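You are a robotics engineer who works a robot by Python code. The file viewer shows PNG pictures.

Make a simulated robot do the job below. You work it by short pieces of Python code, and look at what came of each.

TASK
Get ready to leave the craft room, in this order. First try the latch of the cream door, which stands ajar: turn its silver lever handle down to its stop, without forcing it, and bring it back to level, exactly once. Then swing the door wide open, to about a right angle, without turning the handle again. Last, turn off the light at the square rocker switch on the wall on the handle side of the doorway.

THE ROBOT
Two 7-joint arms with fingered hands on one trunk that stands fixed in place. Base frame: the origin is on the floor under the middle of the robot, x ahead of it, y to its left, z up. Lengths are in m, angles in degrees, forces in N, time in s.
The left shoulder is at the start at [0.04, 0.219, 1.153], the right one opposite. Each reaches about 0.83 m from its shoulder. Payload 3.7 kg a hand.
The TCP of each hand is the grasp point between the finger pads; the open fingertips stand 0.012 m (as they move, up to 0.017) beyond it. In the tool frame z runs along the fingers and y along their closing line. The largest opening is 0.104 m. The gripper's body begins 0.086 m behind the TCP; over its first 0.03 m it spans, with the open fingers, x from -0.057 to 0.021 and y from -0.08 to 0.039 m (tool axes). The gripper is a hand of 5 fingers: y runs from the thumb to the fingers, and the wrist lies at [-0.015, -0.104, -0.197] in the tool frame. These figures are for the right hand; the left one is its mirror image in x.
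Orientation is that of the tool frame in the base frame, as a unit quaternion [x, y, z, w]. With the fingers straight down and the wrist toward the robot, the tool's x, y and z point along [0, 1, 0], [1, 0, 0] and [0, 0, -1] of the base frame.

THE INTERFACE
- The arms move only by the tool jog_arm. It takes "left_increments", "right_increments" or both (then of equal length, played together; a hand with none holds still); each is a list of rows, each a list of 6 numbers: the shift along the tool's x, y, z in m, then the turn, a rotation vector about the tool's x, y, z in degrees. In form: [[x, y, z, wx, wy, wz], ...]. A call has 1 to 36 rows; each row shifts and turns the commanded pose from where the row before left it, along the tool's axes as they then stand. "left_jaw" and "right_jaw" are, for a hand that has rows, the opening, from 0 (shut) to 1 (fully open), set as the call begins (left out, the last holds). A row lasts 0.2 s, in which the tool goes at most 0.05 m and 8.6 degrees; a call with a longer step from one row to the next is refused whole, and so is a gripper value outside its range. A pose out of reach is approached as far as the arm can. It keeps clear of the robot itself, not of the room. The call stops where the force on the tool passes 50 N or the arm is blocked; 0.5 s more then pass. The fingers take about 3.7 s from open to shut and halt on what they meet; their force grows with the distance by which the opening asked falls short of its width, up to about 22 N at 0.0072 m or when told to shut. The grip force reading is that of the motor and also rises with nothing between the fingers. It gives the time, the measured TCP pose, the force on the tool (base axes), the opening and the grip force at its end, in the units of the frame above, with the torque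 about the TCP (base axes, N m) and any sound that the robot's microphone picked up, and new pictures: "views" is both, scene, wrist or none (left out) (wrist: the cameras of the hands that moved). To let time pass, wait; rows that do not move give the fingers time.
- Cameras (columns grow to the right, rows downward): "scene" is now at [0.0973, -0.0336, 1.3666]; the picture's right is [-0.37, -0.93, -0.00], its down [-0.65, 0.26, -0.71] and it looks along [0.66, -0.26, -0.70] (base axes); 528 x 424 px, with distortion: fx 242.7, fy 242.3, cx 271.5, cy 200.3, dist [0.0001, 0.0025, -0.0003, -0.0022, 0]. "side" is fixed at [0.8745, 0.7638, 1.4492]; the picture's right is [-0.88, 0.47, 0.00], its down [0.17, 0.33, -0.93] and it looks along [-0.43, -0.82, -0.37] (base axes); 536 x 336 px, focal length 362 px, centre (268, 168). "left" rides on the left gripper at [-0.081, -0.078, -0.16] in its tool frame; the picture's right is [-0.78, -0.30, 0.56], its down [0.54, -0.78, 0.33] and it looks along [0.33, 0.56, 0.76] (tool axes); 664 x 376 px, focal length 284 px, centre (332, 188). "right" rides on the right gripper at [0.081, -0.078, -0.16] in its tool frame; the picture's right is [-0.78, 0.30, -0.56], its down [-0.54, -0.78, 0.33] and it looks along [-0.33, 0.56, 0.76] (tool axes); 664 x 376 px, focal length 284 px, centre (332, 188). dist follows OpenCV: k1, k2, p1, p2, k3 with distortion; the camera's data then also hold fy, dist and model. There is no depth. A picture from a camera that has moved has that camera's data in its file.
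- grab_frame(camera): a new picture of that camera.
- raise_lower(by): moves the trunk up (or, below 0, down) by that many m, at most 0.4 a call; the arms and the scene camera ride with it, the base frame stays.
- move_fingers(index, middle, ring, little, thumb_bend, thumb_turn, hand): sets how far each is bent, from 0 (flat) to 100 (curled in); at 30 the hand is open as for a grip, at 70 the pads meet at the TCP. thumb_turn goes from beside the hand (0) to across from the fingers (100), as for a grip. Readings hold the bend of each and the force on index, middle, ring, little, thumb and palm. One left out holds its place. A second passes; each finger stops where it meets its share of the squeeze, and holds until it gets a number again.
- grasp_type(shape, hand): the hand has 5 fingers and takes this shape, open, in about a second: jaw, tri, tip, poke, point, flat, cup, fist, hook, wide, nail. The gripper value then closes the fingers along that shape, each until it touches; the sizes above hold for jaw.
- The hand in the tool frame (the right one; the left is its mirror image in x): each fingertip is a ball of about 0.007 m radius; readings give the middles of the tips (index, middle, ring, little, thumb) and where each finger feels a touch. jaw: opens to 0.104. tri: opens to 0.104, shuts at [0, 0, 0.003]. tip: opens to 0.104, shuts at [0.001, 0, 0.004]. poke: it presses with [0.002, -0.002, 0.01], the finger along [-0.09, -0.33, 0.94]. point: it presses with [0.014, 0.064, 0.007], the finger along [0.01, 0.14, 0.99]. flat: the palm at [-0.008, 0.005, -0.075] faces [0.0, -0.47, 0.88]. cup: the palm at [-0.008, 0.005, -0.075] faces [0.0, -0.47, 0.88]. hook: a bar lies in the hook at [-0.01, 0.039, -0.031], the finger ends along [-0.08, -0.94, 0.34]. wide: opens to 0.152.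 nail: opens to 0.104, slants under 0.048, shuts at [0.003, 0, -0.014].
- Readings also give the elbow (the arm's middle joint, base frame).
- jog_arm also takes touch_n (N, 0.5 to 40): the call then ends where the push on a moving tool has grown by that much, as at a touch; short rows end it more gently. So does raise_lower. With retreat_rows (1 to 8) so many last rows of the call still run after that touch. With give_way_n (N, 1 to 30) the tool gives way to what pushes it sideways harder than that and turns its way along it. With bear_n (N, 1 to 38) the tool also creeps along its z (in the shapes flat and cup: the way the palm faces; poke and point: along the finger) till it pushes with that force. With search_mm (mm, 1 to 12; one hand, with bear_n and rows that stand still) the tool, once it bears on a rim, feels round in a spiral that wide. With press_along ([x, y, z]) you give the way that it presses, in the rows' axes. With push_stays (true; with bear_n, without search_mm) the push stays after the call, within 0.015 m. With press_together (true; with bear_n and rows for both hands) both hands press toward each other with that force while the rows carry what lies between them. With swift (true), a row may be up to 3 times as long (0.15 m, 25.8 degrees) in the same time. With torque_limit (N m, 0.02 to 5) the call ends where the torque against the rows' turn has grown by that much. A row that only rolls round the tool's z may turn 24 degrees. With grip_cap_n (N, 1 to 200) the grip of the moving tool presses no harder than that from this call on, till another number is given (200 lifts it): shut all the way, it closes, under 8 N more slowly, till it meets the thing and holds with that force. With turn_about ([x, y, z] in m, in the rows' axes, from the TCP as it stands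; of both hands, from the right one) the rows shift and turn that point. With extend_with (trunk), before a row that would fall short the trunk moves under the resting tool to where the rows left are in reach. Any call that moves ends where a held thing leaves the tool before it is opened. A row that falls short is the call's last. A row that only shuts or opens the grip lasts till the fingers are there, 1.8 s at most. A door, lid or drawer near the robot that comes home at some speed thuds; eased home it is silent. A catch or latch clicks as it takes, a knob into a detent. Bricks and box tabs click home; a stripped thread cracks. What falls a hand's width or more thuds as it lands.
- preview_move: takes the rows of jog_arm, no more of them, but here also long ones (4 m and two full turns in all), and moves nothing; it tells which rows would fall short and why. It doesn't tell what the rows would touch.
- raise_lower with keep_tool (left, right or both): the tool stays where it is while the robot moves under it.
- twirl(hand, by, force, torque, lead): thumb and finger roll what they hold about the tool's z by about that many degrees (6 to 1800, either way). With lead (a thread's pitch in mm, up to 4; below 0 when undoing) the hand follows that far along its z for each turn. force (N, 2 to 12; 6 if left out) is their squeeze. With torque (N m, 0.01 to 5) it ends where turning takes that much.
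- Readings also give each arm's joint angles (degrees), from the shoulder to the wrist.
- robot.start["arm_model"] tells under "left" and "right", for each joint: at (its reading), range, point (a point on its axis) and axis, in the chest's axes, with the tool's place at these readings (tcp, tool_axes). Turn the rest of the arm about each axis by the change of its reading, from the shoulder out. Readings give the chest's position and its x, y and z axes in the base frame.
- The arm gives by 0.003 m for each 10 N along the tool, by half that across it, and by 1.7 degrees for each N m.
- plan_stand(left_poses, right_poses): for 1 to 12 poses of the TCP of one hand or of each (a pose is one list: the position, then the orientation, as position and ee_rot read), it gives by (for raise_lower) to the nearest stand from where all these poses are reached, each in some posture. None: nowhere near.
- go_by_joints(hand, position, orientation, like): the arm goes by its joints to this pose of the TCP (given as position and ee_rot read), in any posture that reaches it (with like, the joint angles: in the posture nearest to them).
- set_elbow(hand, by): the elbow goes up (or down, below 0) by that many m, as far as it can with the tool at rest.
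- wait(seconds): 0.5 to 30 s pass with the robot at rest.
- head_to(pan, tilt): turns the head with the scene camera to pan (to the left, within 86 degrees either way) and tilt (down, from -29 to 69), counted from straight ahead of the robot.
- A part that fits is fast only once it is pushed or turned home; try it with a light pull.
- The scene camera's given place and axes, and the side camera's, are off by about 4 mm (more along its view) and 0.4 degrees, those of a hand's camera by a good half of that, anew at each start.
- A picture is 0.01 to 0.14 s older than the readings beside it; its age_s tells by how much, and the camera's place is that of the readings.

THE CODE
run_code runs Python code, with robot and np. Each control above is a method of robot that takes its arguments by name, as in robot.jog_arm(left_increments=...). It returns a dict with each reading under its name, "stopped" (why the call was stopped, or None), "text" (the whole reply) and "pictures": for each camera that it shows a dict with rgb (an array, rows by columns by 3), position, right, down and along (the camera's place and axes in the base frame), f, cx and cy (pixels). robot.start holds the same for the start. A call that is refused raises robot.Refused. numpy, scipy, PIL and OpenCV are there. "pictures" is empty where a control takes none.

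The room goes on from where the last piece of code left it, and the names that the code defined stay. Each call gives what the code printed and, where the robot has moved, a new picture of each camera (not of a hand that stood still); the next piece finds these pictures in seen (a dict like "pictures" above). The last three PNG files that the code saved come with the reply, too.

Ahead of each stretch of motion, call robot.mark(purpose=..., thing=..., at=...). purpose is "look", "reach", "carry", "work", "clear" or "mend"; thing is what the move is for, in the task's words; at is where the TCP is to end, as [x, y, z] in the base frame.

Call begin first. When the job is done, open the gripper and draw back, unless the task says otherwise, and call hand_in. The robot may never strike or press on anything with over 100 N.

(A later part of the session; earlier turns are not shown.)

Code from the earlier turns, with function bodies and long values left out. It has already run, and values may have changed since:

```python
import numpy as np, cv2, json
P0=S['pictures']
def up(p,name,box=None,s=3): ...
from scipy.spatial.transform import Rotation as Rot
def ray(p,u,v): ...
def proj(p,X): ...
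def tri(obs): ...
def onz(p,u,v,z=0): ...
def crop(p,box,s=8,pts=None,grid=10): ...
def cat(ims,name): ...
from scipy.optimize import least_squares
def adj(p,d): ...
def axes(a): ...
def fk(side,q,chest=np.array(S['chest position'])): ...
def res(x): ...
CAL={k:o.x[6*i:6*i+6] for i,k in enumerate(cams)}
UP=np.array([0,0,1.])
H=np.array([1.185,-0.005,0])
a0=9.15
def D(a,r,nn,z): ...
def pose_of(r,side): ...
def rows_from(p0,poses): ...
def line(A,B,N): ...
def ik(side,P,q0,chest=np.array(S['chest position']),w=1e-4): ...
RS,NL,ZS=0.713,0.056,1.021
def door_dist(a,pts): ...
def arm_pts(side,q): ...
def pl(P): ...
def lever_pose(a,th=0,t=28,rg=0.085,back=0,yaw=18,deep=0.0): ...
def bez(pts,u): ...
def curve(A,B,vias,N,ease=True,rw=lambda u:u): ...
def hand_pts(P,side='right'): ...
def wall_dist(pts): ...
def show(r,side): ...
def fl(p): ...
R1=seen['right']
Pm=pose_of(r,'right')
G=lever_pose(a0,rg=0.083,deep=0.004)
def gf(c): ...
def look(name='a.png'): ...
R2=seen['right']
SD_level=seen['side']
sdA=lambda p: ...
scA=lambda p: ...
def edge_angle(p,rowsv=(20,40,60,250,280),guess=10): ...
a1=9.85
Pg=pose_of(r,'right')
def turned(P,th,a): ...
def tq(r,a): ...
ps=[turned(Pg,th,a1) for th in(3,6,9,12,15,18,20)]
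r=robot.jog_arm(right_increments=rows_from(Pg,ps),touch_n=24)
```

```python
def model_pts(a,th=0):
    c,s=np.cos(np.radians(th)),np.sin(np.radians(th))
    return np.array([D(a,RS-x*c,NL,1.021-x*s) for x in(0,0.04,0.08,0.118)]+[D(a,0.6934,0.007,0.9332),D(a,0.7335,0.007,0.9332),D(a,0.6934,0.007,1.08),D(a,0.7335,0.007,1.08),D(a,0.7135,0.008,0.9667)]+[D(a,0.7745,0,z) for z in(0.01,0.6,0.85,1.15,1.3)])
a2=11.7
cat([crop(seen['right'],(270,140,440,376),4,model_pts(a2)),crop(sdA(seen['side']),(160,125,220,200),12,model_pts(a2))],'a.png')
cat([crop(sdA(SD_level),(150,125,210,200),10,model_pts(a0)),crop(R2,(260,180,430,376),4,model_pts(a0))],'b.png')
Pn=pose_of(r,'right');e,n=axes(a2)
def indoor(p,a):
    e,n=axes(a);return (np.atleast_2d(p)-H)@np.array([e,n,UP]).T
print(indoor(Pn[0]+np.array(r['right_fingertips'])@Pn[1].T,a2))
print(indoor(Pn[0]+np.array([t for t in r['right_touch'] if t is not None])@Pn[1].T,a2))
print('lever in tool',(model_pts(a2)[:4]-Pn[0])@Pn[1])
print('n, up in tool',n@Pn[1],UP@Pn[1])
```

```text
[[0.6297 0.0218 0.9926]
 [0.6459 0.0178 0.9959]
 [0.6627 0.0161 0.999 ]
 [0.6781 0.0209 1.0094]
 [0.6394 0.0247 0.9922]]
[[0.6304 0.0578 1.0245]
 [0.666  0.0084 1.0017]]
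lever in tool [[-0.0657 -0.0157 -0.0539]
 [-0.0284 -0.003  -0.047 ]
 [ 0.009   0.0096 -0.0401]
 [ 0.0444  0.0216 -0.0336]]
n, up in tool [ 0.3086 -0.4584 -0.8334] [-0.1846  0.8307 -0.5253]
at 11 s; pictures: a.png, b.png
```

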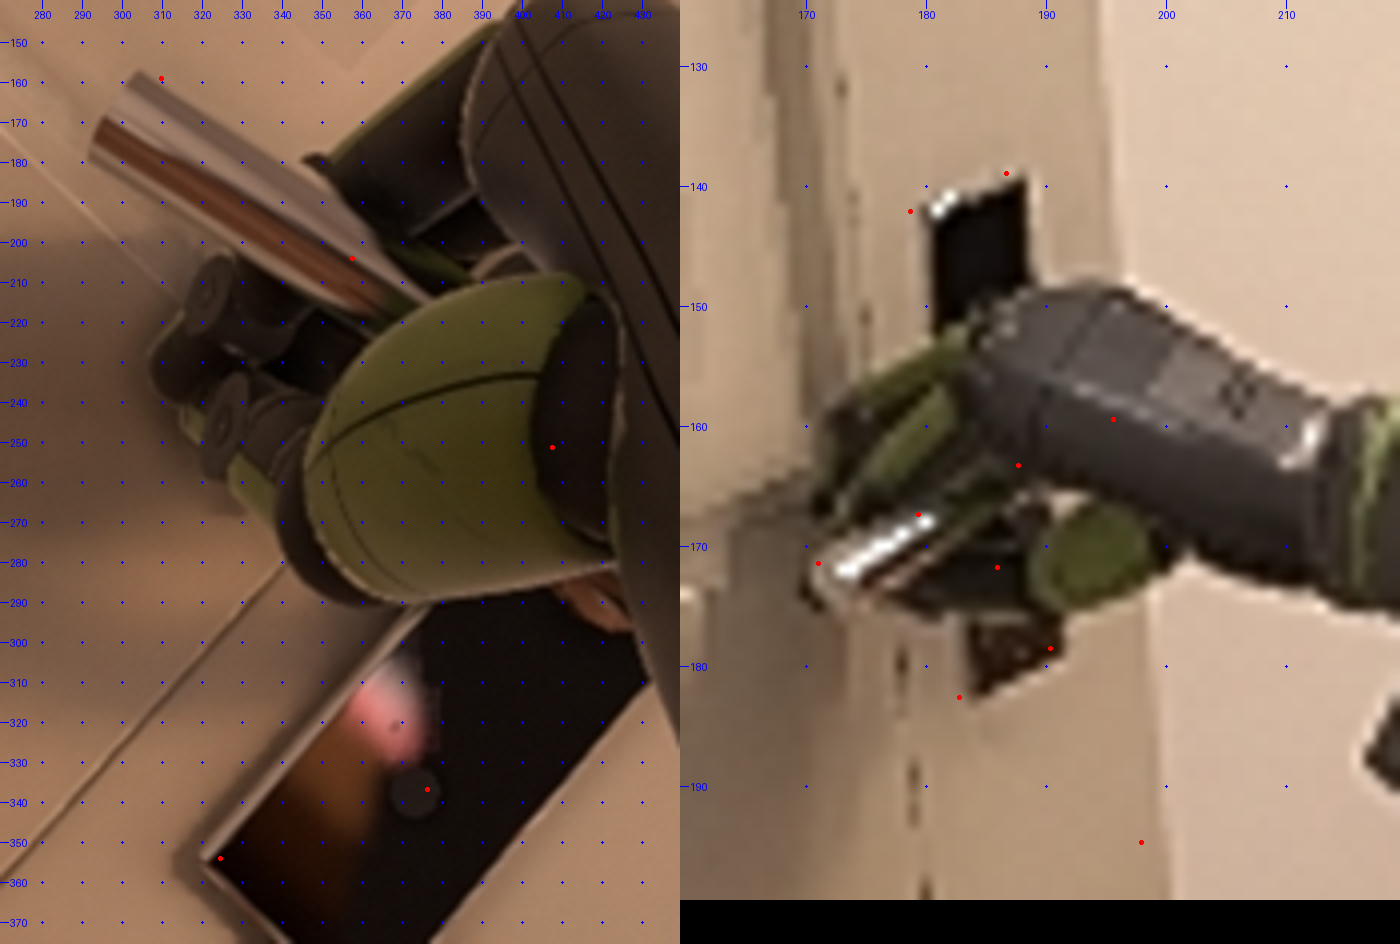

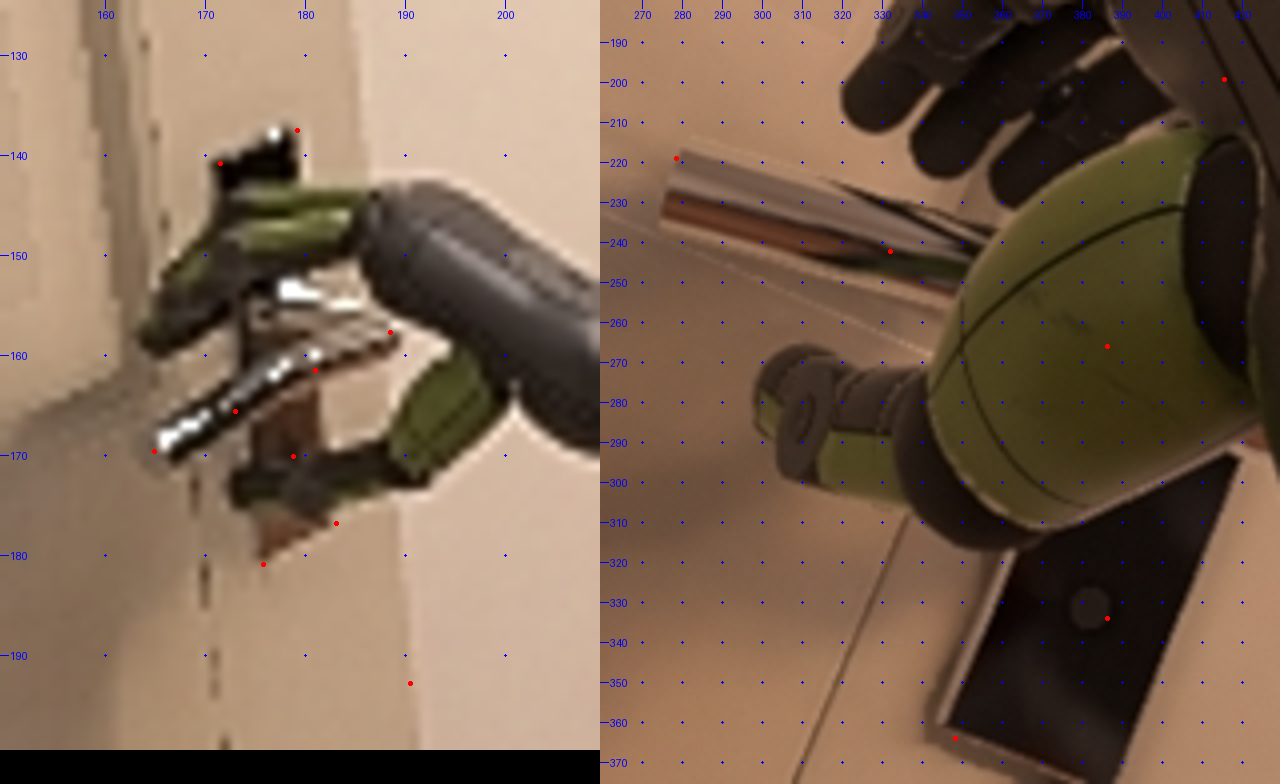

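```python
a2=12.2
ct={'position':np.array([0.081,-0.078,-0.16]),'right':seen['right']['right']@Pn[1],'down':seen['right']['down']@Pn[1],'along':seen['right']['along']@Pn[1],'f':284.,'cx':332.,'cy':188.}
def onx(u,v,x):
    o,d=ray(ct,u+2,v+1);return o+d*(x-o[0])/d[0]
print('bend55 tip,DIP,PIP',onx(329,203,.0055),onx(335,183,.012),onx(355,161,.013))
print('bend71 tip,DIP,PIP',onx(316,230,.0067),onx(322,213,.012),onx(348,188,.013))
cat([crop(P0['right'],(320,125,440,215),5),crop(R1,(310,125,430,225),5),crop(seen['right'],(300,125,430,260),4)],'a.png')
```

```text
bend55 tip,DIP,PIP [0.0055 0.0287 0.0031] [ 0.012   0.0379 -0.0088] [ 0.013   0.0475 -0.0292]
bend71 tip,DIP,PIP [0.0067 0.0056 0.0054] [ 0.012   0.013  -0.0059] [ 0.013   0.0229 -0.0319]
at 11 s; pictures: a.png
```

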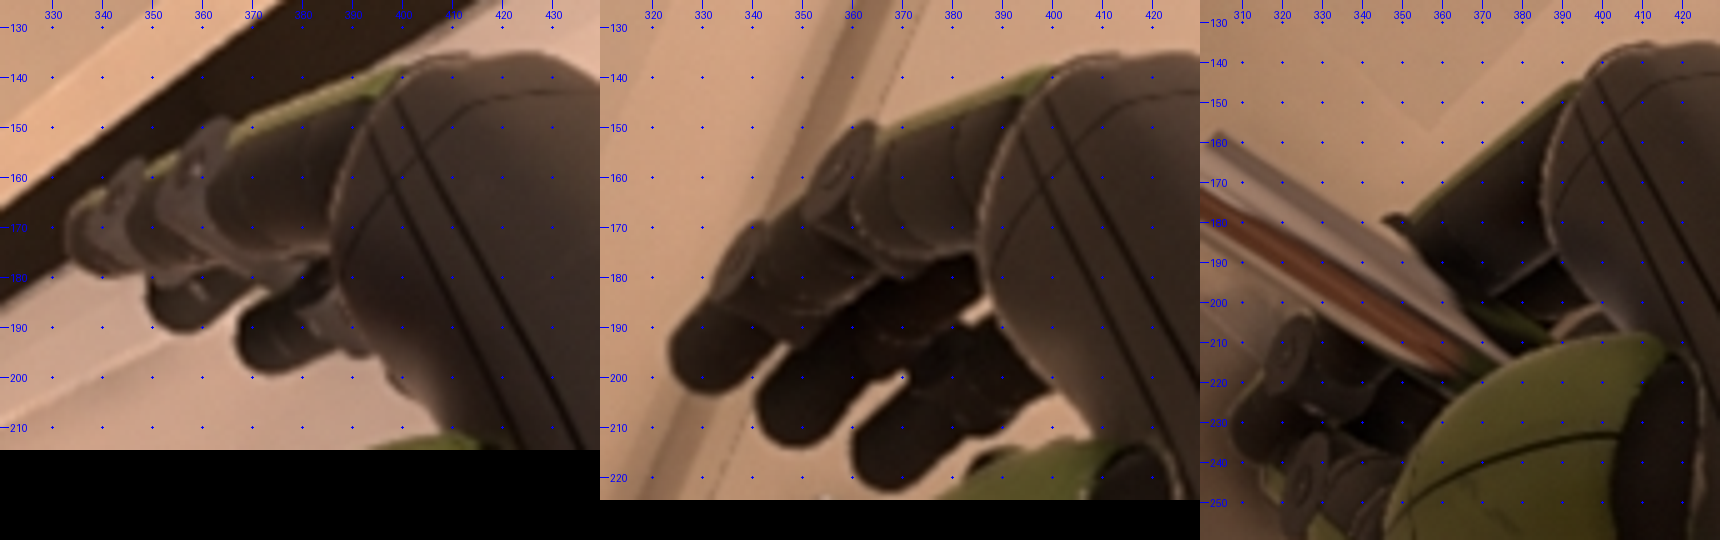

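```python
robot.mark(purpose='mend',thing='silver lever handle',at=fl(r['right_position']))
r=robot.move_fingers(hand='right',index=100,middle=100,ring=100,little=100,thumb_bend=35)
show(r,'right');tq(r,a2)
_=look()
```

```text
stopped: None t 12.0
  left_mean force [0.09, -0.09, -0.17]
  right_position [0.6385, -0.3351, 0.9935]
  right_ee_rot [0.765, 0.421, 0.138, 0.468]
  right_wrist_force [-0.4, 0.0, 0.0]
  right_mean force [0.01, -0.2, 0.49]
  right_ft_torque [0.0, -0.01, -0.02]
  right_grip_width 0.0476
  right_grip_force 0.1
  right_shape fingers
  right_bend [67.0, 84.0, 73.0, 82.0, 30.0, 100.0]
  right_finger forces [0.0, 0.0, 0.0, 0.0, 0.0, 0.1]
  right_fingertips [[0.0062, 0.0086, 0.0046], [-0.0103, -0.0209, -0.0221], [-0.0266, -0.0047, -0.0026], [-0.0319, -0.0173, -0.0288], [-0.0072, -0.0513, 0.0033]]
  right_joint angles [51.3, 40.0, -61.1, 96.3, -32.8, -84.7, 75.4]
  right_elbow [0.2475, -0.41, 0.999]
  heard thud
  chest [0.0026, -0.0011, 1.1521]
hand angle 19.0  resisting torque -0.00  F(e,n,z) [0.3362 0.2167 0.    ]
at 12 s; pictures: scene, right, side, a.png
```

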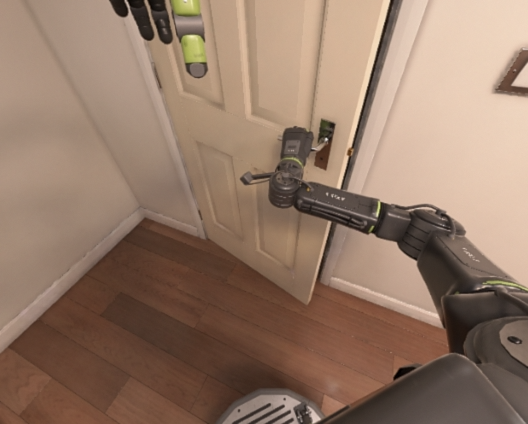

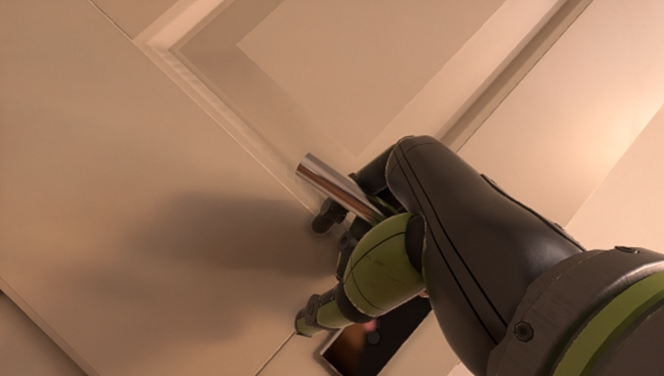

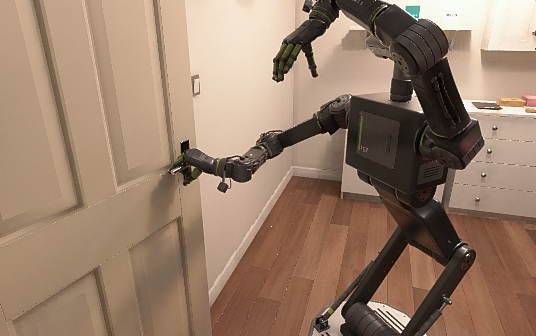

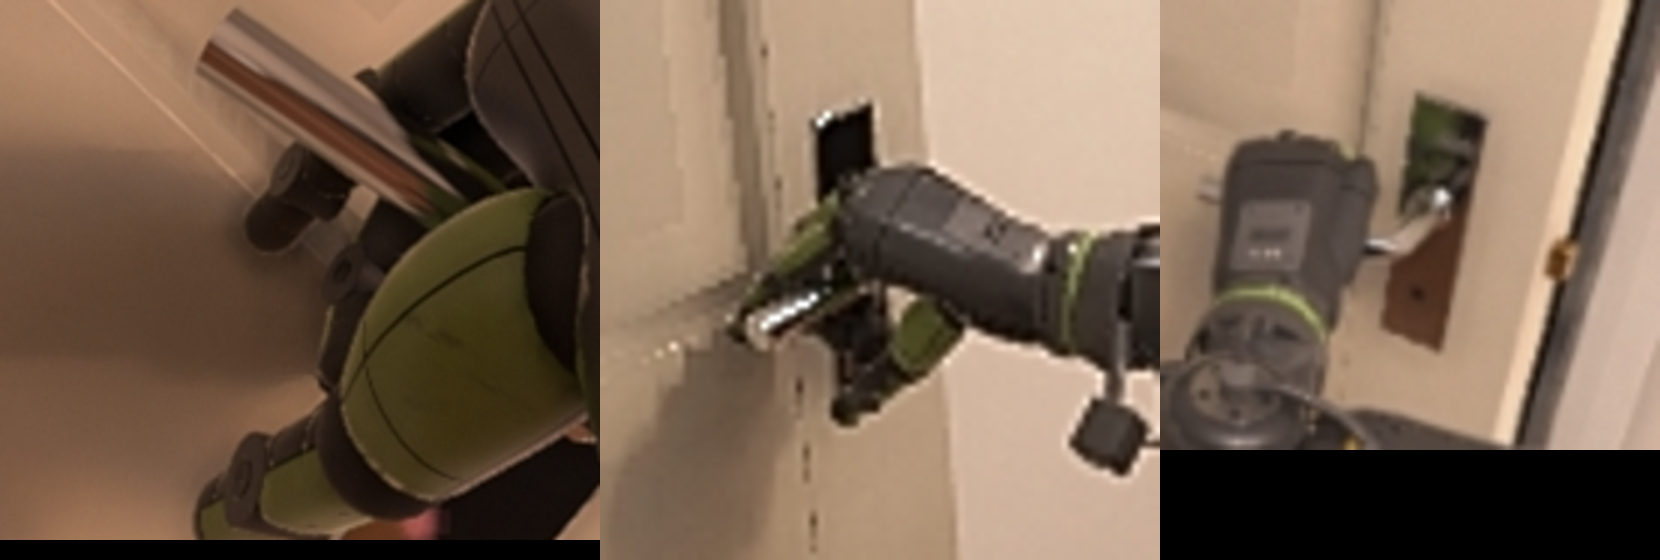

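```python
R_level2=seen['right'];SD_level2=seen['side'];SC_level2=seen['scene']
r=robot.move_fingers(hand='right',index=100,middle=100,ring=100,little=100)
show(r,'right');tq(r,a2)
_=look()
```

```text
stopped: None t 13.3
  left_mean force [-0.02, -0.02, -0.06]
  right_position [0.638, -0.3359, 0.9931]
  right_ee_rot [0.766, 0.42, 0.137, 0.467]
  right_wrist_force [0.4, -0.6, 1.5]
  right_mean force [-0.01, -0.2, 0.29]
  right_ft_torque [0.1, 0.06, 0.01]
  right_grip_width 0.0316
  right_grip_force 1.6
  right_shape fingers
  right_bend [76.0, 90.0, 83.0, 88.0, 35.0, 100.0]
  right_finger forces [2.2, 0.0, 0.0, 0.0, 0.0, 0.1]
  right_fingertips [[0.0053, -0.0081, -0.0063], [-0.0101, -0.0204, -0.0382], [-0.0225, -0.0244, -0.0245], [-0.0312, -0.0199, -0.0429], [-0.0072, -0.0513, 0.0033]]
  right_touch [[0.0153, 0.0149, -0.0446], None, None, None, None]
  right_joint angles [51.3, 40.0, -61.0, 96.3, -32.7, -84.8, 75.4]
  right_elbow [0.2475, -0.41, 0.999]
  chest [0.0025, -0.0012, 1.1522]
hand angle 19.0  resisting torque 0.11  F(e,n,z) [-0.0112 -0.721   1.5   ]
at 13 s; pictures: scene, right, side, a.png
```

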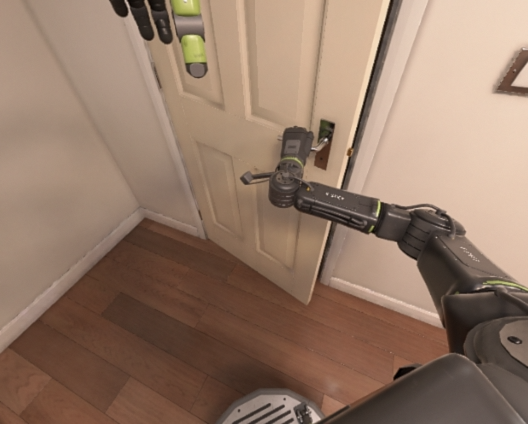

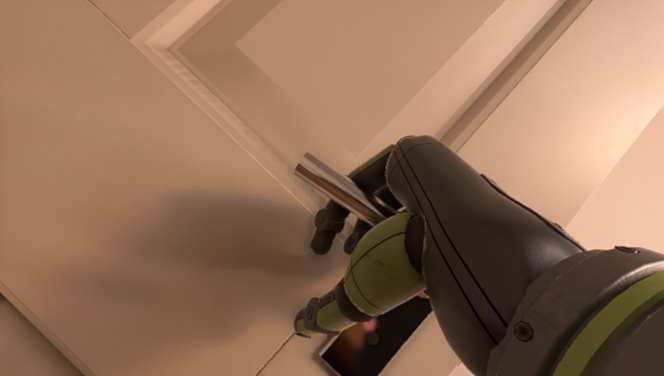

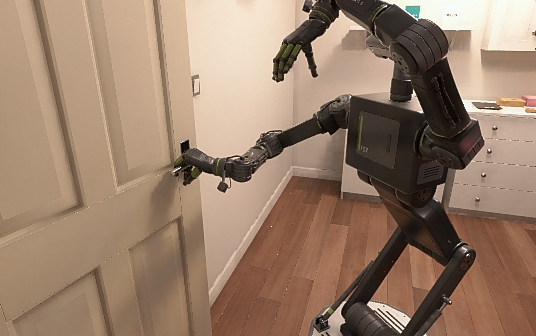

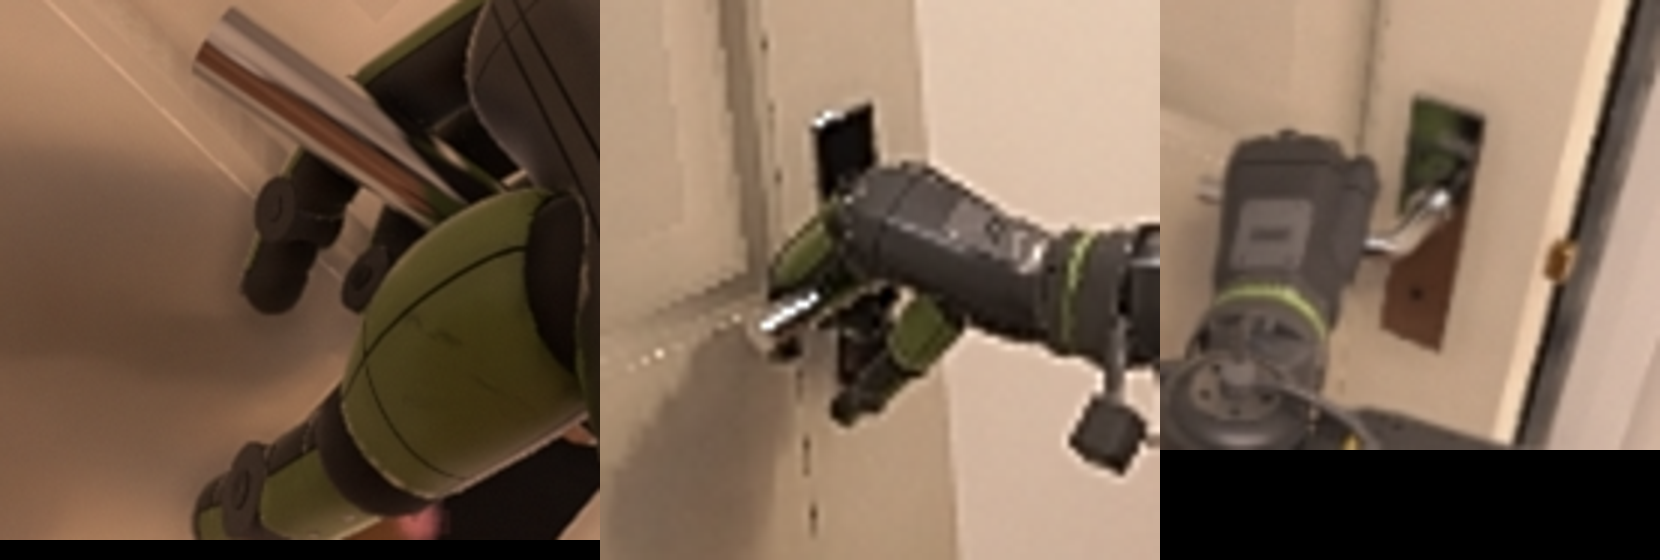

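```python
a2=12.25
Pw=pose_of(r,'right')
RC=0.08
BT=Pw[1].T@(D(a2,RS-RC,NL,1.022)-Pw[0]);print('bar in tool',BT)
def wrap_pose(th,a=a2,k=0.65):
    e,n=axes(a2);ax=np.cross(-e,-UP)
    Rm=Rot.from_euler('z',-(a-a2),degrees=True).as_matrix()@Rot.from_rotvec(ax*np.radians(k*th)).as_matrix()@Pw[1]
    c=D(a,RS-RC*np.cos(np.radians(th)),NL,1.022-RC*np.sin(np.radians(th)))
    return c-Rm@BT,Rm
print(robot.preview_move(right_increments=rows_from(Pw,[wrap_pose(t) for t in(20,40,60,30,0)]+[wrap_pose(0,a) for a in(15,20,25,30,33,35)]))['text'])
ps=[wrap_pose(t) for t in(3,6.5,10,13.5,17,20,22)]
robot.mark(purpose='work',thing='silver lever handle',at=fl(ps[-1][0]))
r=robot.jog_arm(right_increments=rows_from(Pw,ps),touch_n=14)
show(r,'right');tq(r,a2)
_=look()
```

```text
bar in tool [ 0.0126  0.0084 -0.046 ]
every row is in reach
right fingertips at the last pose, as now bent (base frame): [[0.552, -0.088, 0.988], [0.524, -0.065, 0.998], [0.516, -0.08, 0.989], [0.504, -0.071, 1.004], [0.527, -0.083, 0.949]]
stopped: None t 15.2
  right_position [0.6287, -0.3418, 0.9666]
  right_ee_rot [0.743, 0.475, 0.028, 0.47]
  right_wrist_force [0.4, 1.3, 4.1]
  right_ft_torque [0.1, 0.12, -0.05]
  right_grip_width 0.03
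  right_grip_force 2.2
  right_shape fingers
  right_bend [78.0, 100.0, 92.0, 97.0, 35.0, 100.0]
  right_finger forces [1.6, 0.0, 0.0, 0.1, 0.1, 2.6]
  right_fingertips [[0.0048, -0.0103, -0.0101], [-0.0104, -0.0071, -0.0568], [-0.0228, -0.0218, -0.0476], [-0.0336, -0.0138, -0.0621], [-0.0072, -0.0513, 0.0033]]
  right_touch [[0.0135, 0.0194, -0.0615], None, None, None, None]
  right_joint angles [51.6, 40.9, -63.1, 96.5, -27.4, -85.2, 63.5]
  right_elbow [0.2411, -0.4149, 1.0031]
  right joints allow a turn about the tool's z of [140.0, -250.0]
  chest [0.0022, -0.0006, 1.1522]
hand angle 33.3  resisting torque 0.27  F(e,n,z) [-1.0397  0.877   4.1   ]
at 15 s; pictures: scene, right, side, a.png
```

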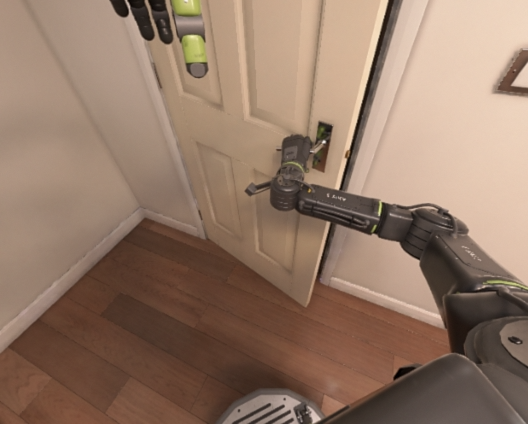

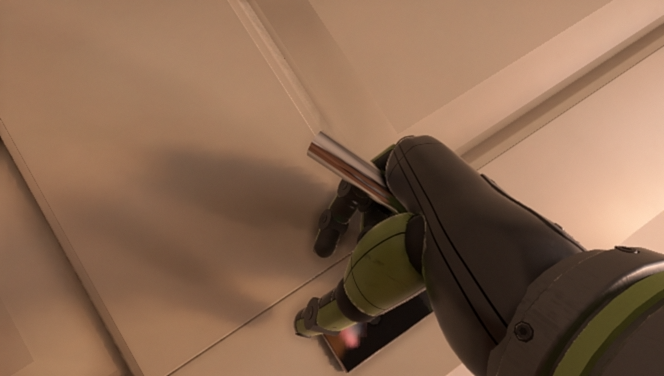

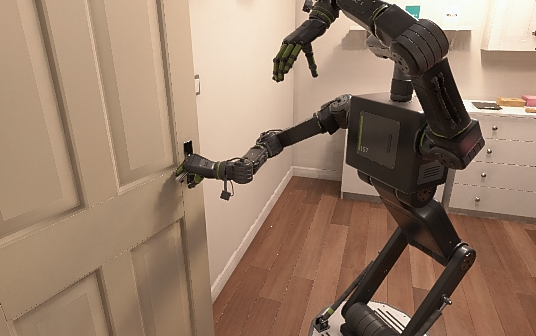

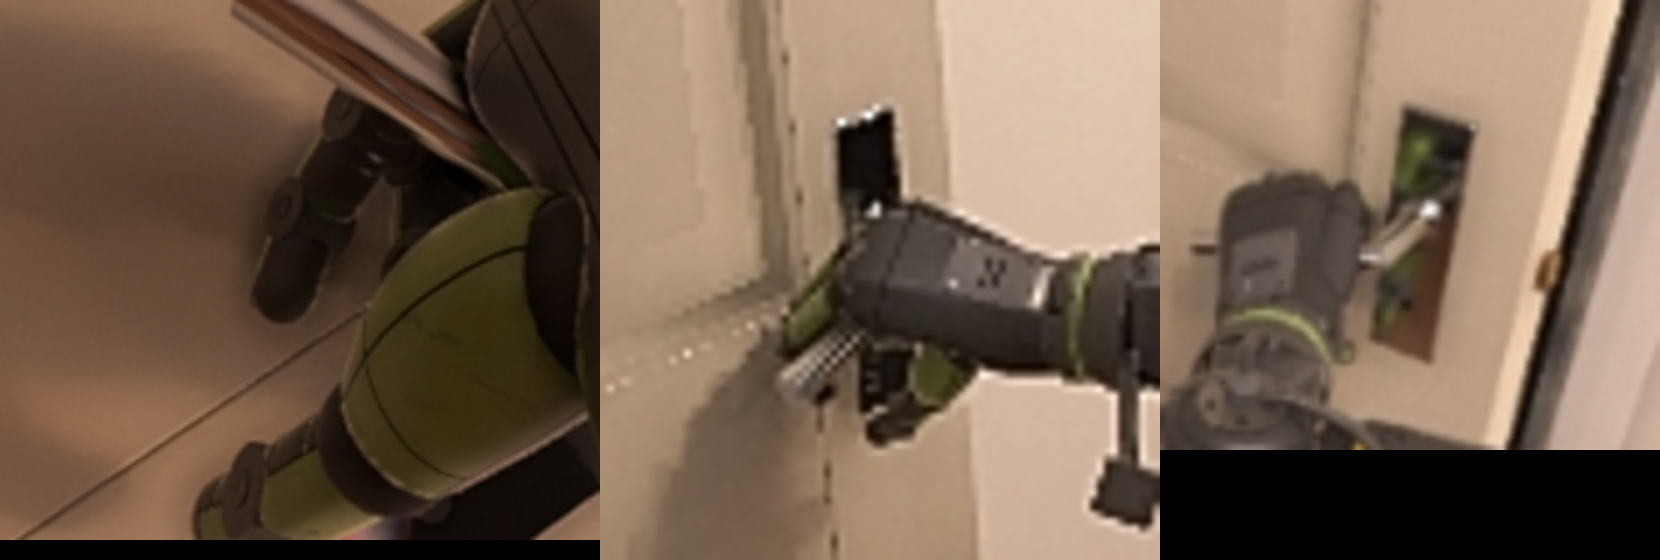

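```python
def fit_state(obs,a_guess,a_fix=None):
    def tipp(a,th):
        t=np.radians(th);return D(a,RS-0.118*np.cos(t),NL,1.022-0.118*np.sin(t))
    def f(x):
        rr=[proj(p,tipp(*x))[0]-[u,v] for p,u,v in obs]
        return np.r_[np.concatenate(rr),[] if a_fix is None else [(x[0]-a_fix)*30]]
    o=least_squares(f,[a_guess,10]);return o.x,o.fun
print('level ref',fit_state([(R_level2,302+2,163+1)],12.2,12.2))
print('now',fit_state([(seen['right'],313.5+2,142+1)],13.2,13.2))
a3=13.2
Pn=pose_of(r,'right')
print(indoor(Pn[0]+np.array(r['right_fingertips'])@Pn[1].T,a3))
print('lever in tool',(model_pts(a3,14)[:4]-Pn[0])@Pn[1])
cat([crop(seen['right'],(270,115,440,376),4,model_pts(a3,14)),crop(sdA(seen['side']),(160,125,220,200),12,model_pts(a3,14))],'a.png')
```

```text
level ref (array([12.191 ,  2.6749]), array([-1.3936, -1.2382, -0.2687]))
now (array([13.1796, 16.5471]), array([-2.5667, -2.326 , -0.6131]))
[[0.6522 0.0215 0.9628]
 [0.6663 0.0537 0.9973]
 [0.6839 0.0485 0.9865]
 [0.6898 0.0533 1.0048]
 [0.683  0.0248 0.9305]]
lever in tool [[-0.059  -0.0153 -0.0748]
 [-0.022  -0.0021 -0.067 ]
 [ 0.0149  0.0112 -0.0593]
 [ 0.05    0.0237 -0.0519]]
at 15 s; pictures: a.png
```

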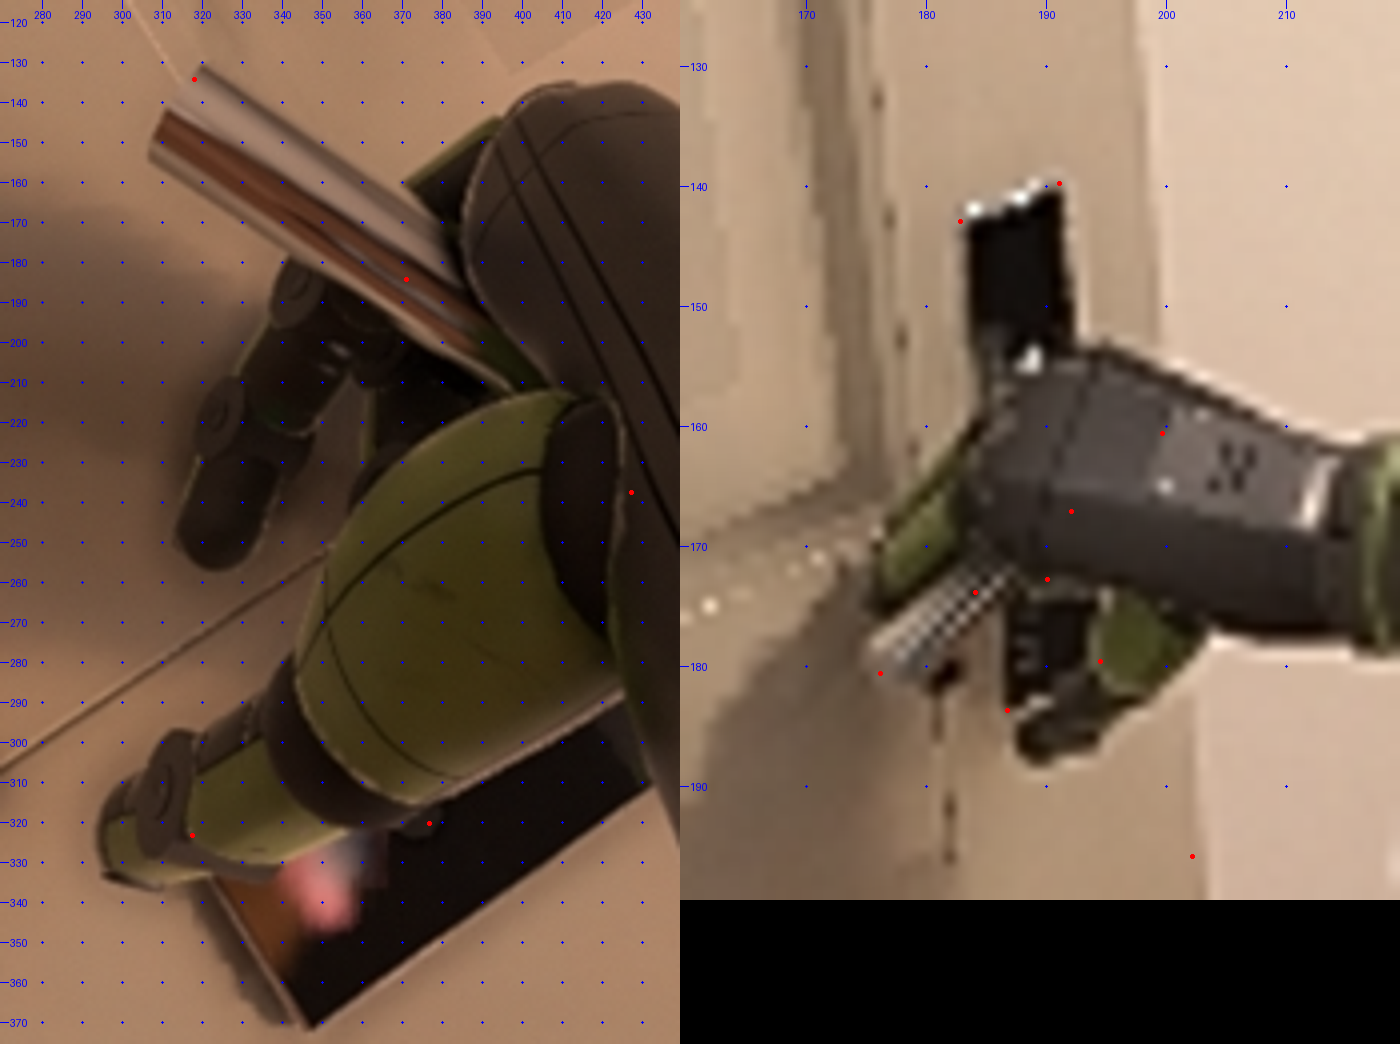

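```python
a3=13.35;TH3=14
P3=pose_of(r,'right')
ths=np.r_[np.arange(2,12.1,2),np.arange(13,42.1,1)]
ps=[turned(P3,t,a3) for t in ths]
print(len(ps),robot.preview_move(right_increments=rows_from(P3,ps))['text'])
robot.mark(purpose='work',thing='silver lever handle',at=fl(turned(P3,28,a3)[0]))
r=robot.jog_arm(right_increments=rows_from(P3,ps),touch_n=5)
show(r,'right');tq(r,a3)
def look(name='a.png'):
    a=gf('right');b=gf('side');c=gf('scene')
    cat([crop(a,(250,110,450,350),3,grid=0),crop(b,(160,125,240,215),7,grid=0),crop(c,(270,100,370,200),6,grid=0)],name);return a,b,c
_=look()
```

```text
36 every row is in reach
right fingertips at the last pose, as now bent (base frame): [[0.571, -0.359, 0.937], [0.565, -0.324, 0.972], [0.55, -0.339, 0.976], [0.554, -0.332, 0.994], [0.531, -0.379, 0.933]]
stopped: stopped in row 19 (right hand): the force on the tool changed by as much as was asked; the commanded pose now lies on the row's line, as far along as the tool got t 19.4
  right_position [0.6066, -0.3556, 0.9462]
  right_ee_rot [0.684, 0.547, -0.147, 0.46]
  right_wrist_force [0.0, 0.1, -0.6]
  right_ft_torque [0.11, -0.27, 0.02]
  right_grip_width 0.03
  right_grip_force 15.4
  right_shape fingers
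  right_bend [78.0, 100.0, 100.0, 99.0, 35.0, 100.0]
  right_finger forces [1.6, 0.0, 0.1, 15.7, 0.0, 13.5]
  right_fingertips [[0.0044, -0.0102, -0.0091], [-0.0104, -0.0071, -0.0568], [-0.0249, -0.0108, -0.0625], [-0.0364, -0.0115, -0.0668], [-0.0072, -0.0513, 0.0033]]
  right_touch [[0.0131, 0.0182, -0.062], None, None, [-0.0351, -0.01, -0.068], None]
  right_joint angles [54.8, 43.0, -67.0, 98.3, -16.8, -88.7, 43.5]
  right_elbow [0.2438, -0.4255, 1.0176]
  right joints allow a turn about the tool's z of [130.0, -180.0]
  stopped in row 19 (right hand) the force on the tool changed by as much as was asked; the commanded pose now lies on the row's line, as far along as the tool got
  chest [0.0028, -0.0013, 1.152]
hand angle 56.0  resisting torque 0.27  F(e,n,z) [-0.0525  0.0851 -0.6   ]
at 19 s; pictures: scene, right, side, a.png
```

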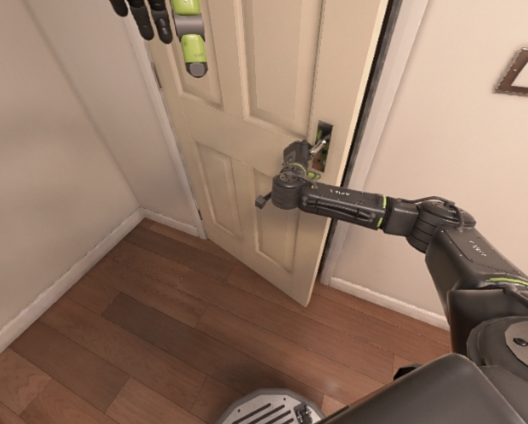

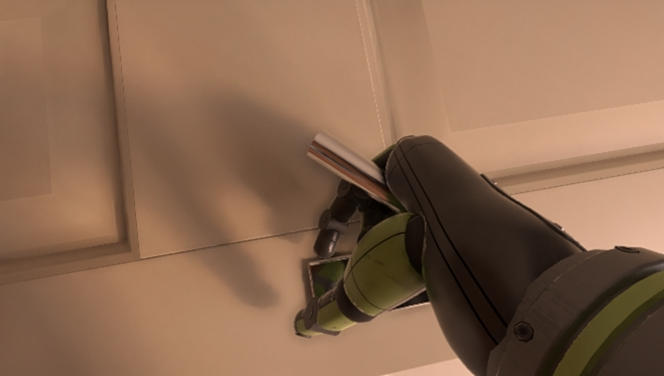

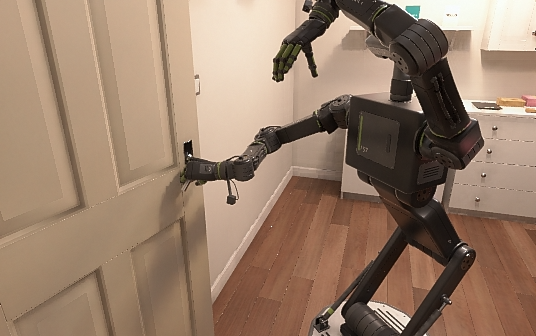

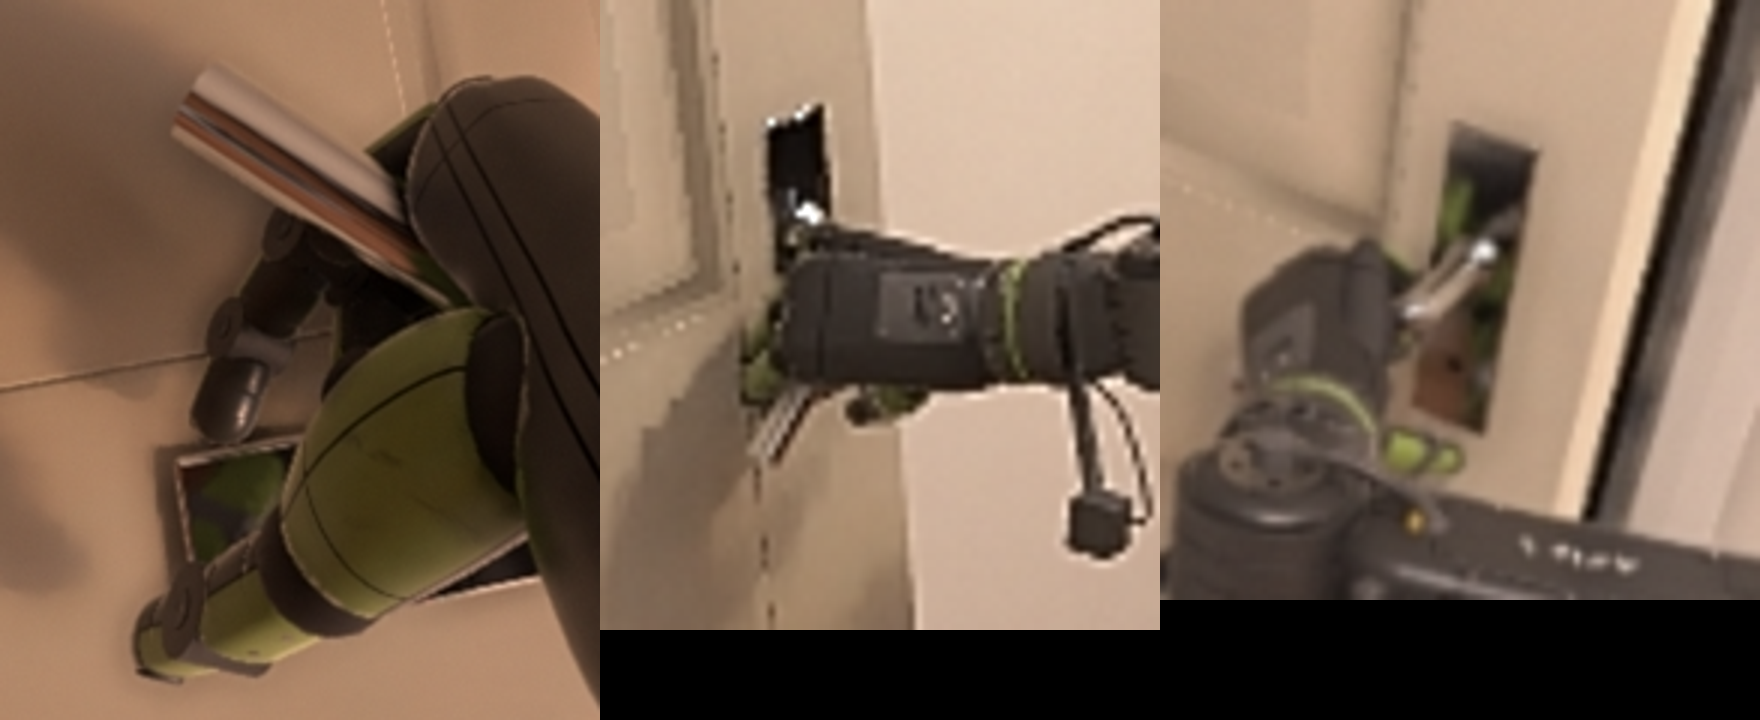

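```python
R4=seen['right'];SD4=seen['side']
P4=pose_of(r,'right')
ps=[turned(P4,t,a3) for t in(0.5,1,1.5,2)]
robot.mark(purpose='work',thing='silver lever handle',at=fl(ps[-1][0]))
r=robot.jog_arm(right_increments=rows_from(P4,ps),touch_n=12)
show(r,'right');tq(r,a3)
a_,b_,c_=look()
cat([crop(SD4,(170,165,200,200),16),crop(b_,(170,165,200,200),16),crop(R4,(295,120,345,170),6),crop(a_,(295,120,345,170),6)],'b.png')
```

```text
stopped: None t 20.4
  right_position [0.6039, -0.3577, 0.9434]
  right_ee_rot [0.675, 0.554, -0.166, 0.458]
  right_wrist_force [1.0, 1.2, 1.2]
  right_ft_torque [0.23, -0.21, 0.04]
  right_grip_width 0.03
  right_grip_force 15.6
  right_shape fingers
  right_bend [78.0, 100.0, 100.0, 99.0, 35.0, 100.0]
  right_finger forces [1.6, 0.1, 0.1, 15.1, 0.0, 14.3]
  right_fingertips [[0.0044, -0.0102, -0.0091], [-0.0104, -0.0071, -0.0568], [-0.0249, -0.0108, -0.0625], [-0.0364, -0.0115, -0.0668], [-0.0072, -0.0513, 0.0033]]
  right_touch [[0.0128, 0.0191, -0.0622], None, None, [-0.0351, -0.0098, -0.0677], None]
  right_joint angles [55.1, 43.0, -67.3, 98.3, -15.9, -89.1, 41.1]
  right_elbow [0.2444, -0.4213, 1.0181]
  right joints allow a turn about the tool's z of [130.0, -170.0]
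  chest [0.0023, -0.0013, 1.152]
hand angle 58.6  resisting torque 0.46  F(e,n,z) [-1.4809  0.4968  1.2   ]
at 20 s; pictures: scene, side, a.png, b.png
```

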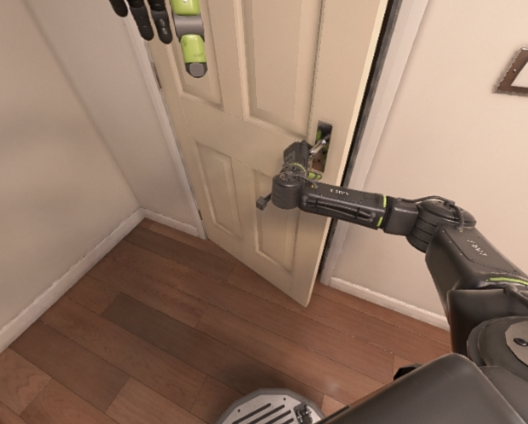

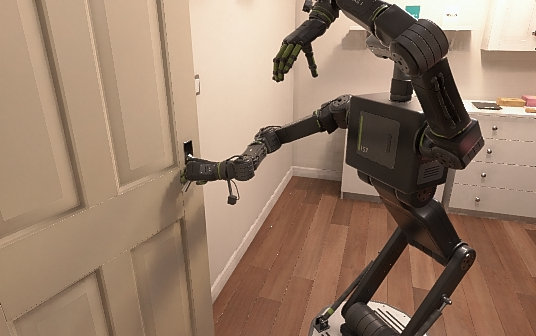

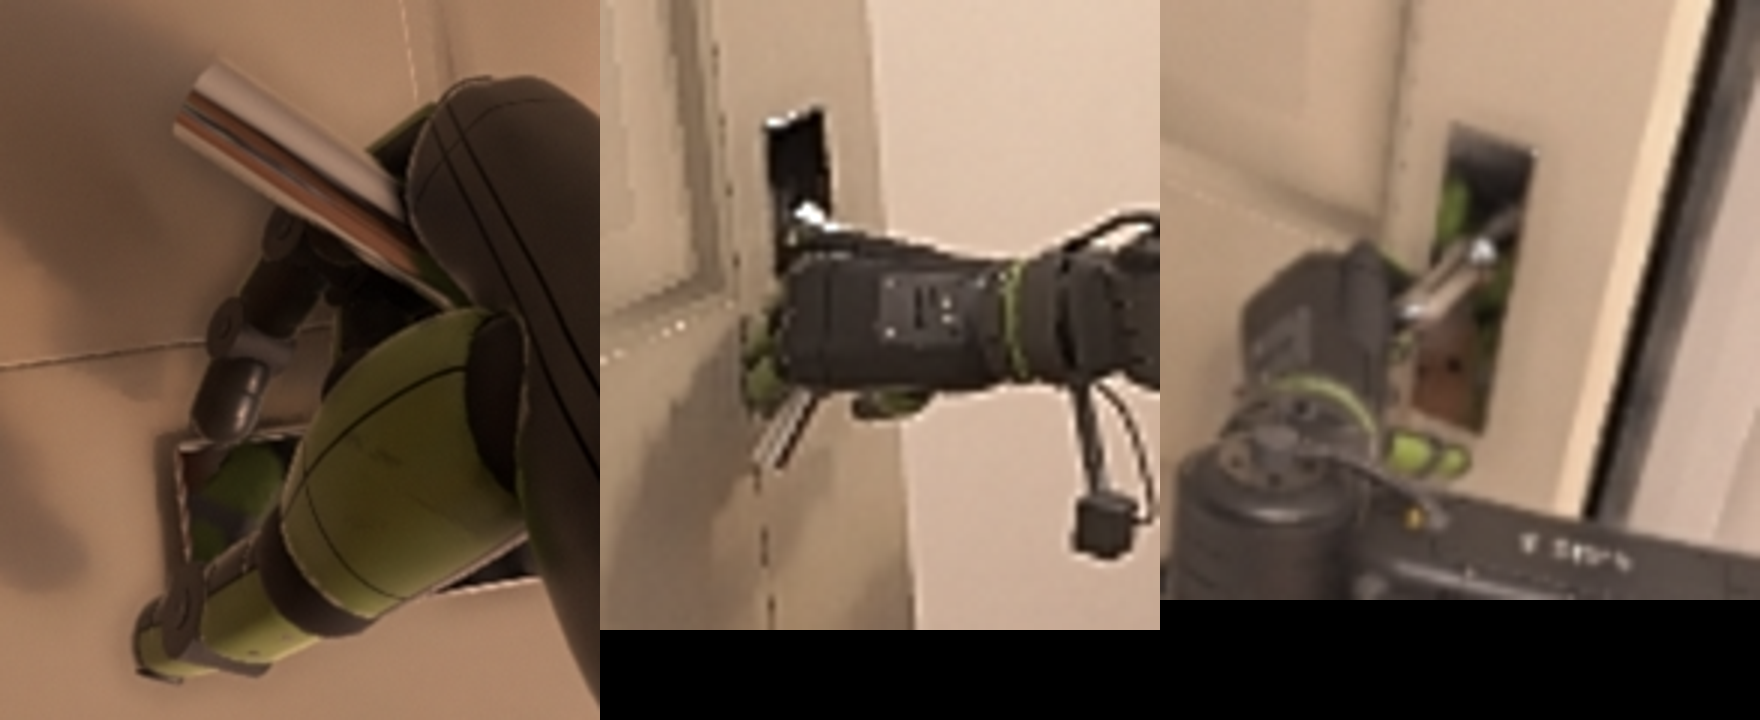

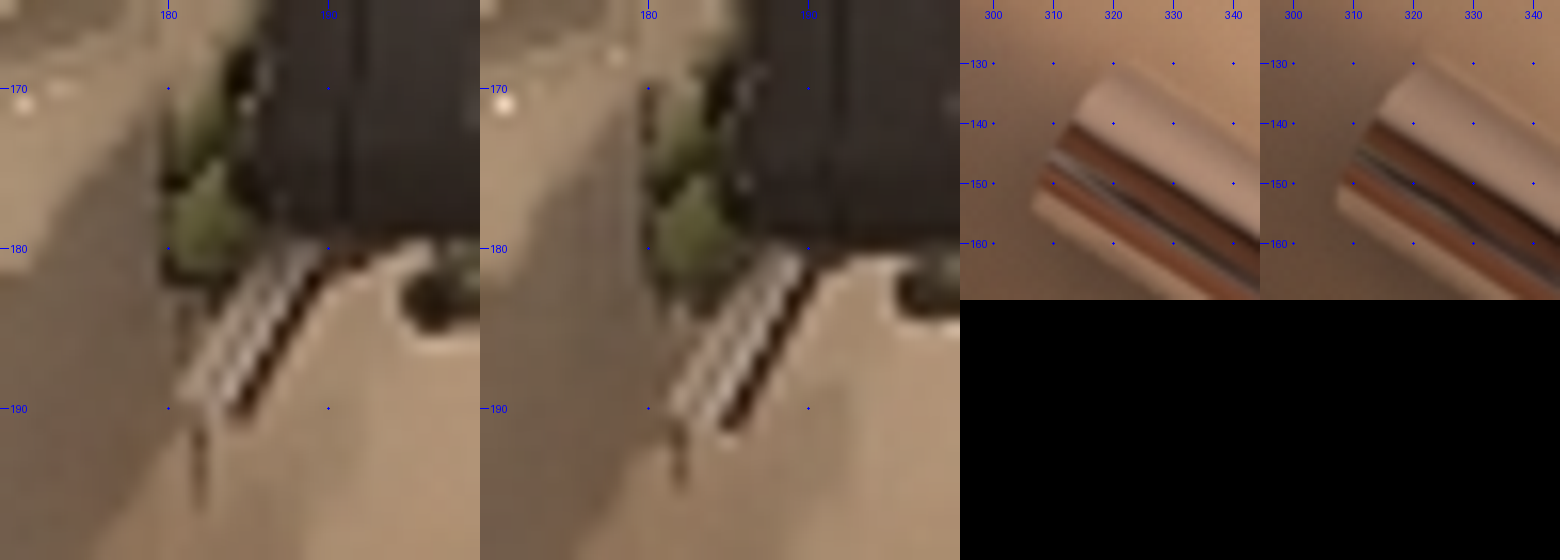

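```python
R5=a_;SD5=b_
P5=pose_of(r,'right')
ps=[turned(P5,t,a3) for t in np.arange(1,21)*0.7]
robot.mark(purpose='work',thing='silver lever handle',at=fl(turned(P5,5,a3)[0]))
r=robot.jog_arm(right_increments=rows_from(P5,ps),touch_n=8)
show(r,'right');tq(r,a3)
a_,b_,c_=look()
cat([crop(SD5,(170,165,200,200),16),crop(b_,(170,165,200,200),16),crop(R5,(295,120,345,170),6),crop(a_,(295,120,345,170),6)],'b.png')
```

```text
stopped: stopped in row 9 (right hand): the force on the tool changed by as much as was asked; the commanded pose now lies on the row's line, as far along as the tool got t 22.7
  right_position [0.6007, -0.3581, 0.9453]
  right_ee_rot [0.664, 0.568, -0.193, 0.446]
  right_wrist_force [2.4, 1.1, 1.4]
  right_ft_torque [0.36, -0.14, 0.07]
  right_grip_width 0.0301
  right_grip_force 14.1
  right_shape fingers
  right_bend [78.0, 100.0, 100.0, 99.0, 35.0, 100.0]
  right_finger forces [2.1, 0.0, 2.1, 10.7, 0.0, 12.8]
  right_fingertips [[0.0049, -0.0105, -0.0101], [-0.0104, -0.0071, -0.0568], [-0.0249, -0.0108, -0.0625], [-0.037, -0.0115, -0.0652], [-0.0072, -0.0513, 0.0033]]
  right_touch [[0.0128, 0.0201, -0.0637], None, [-0.0271, -0.0086, -0.0648], [-0.0365, -0.01, -0.0686], None]
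  right_joint angles [55.8, 43.2, -66.9, 98.6, -13.0, -89.8, 37.0]
  right_elbow [0.2452, -0.4219, 1.0234]
  right joints allow a turn about the tool's z of [130.0, -170.0]
  stopped in row 9 (right hand) the force on the tool changed by as much as was asked; the commanded pose now lies on the row's line, as far along as the tool got
  chest [0.0029, -0.001, 1.1511]
hand angle 62.4  resisting torque 0.55  F(e,n,z) [-2.6202 -0.323   1.4   ]
at 23 s; pictures: scene, right, side, a.png, b.png
```

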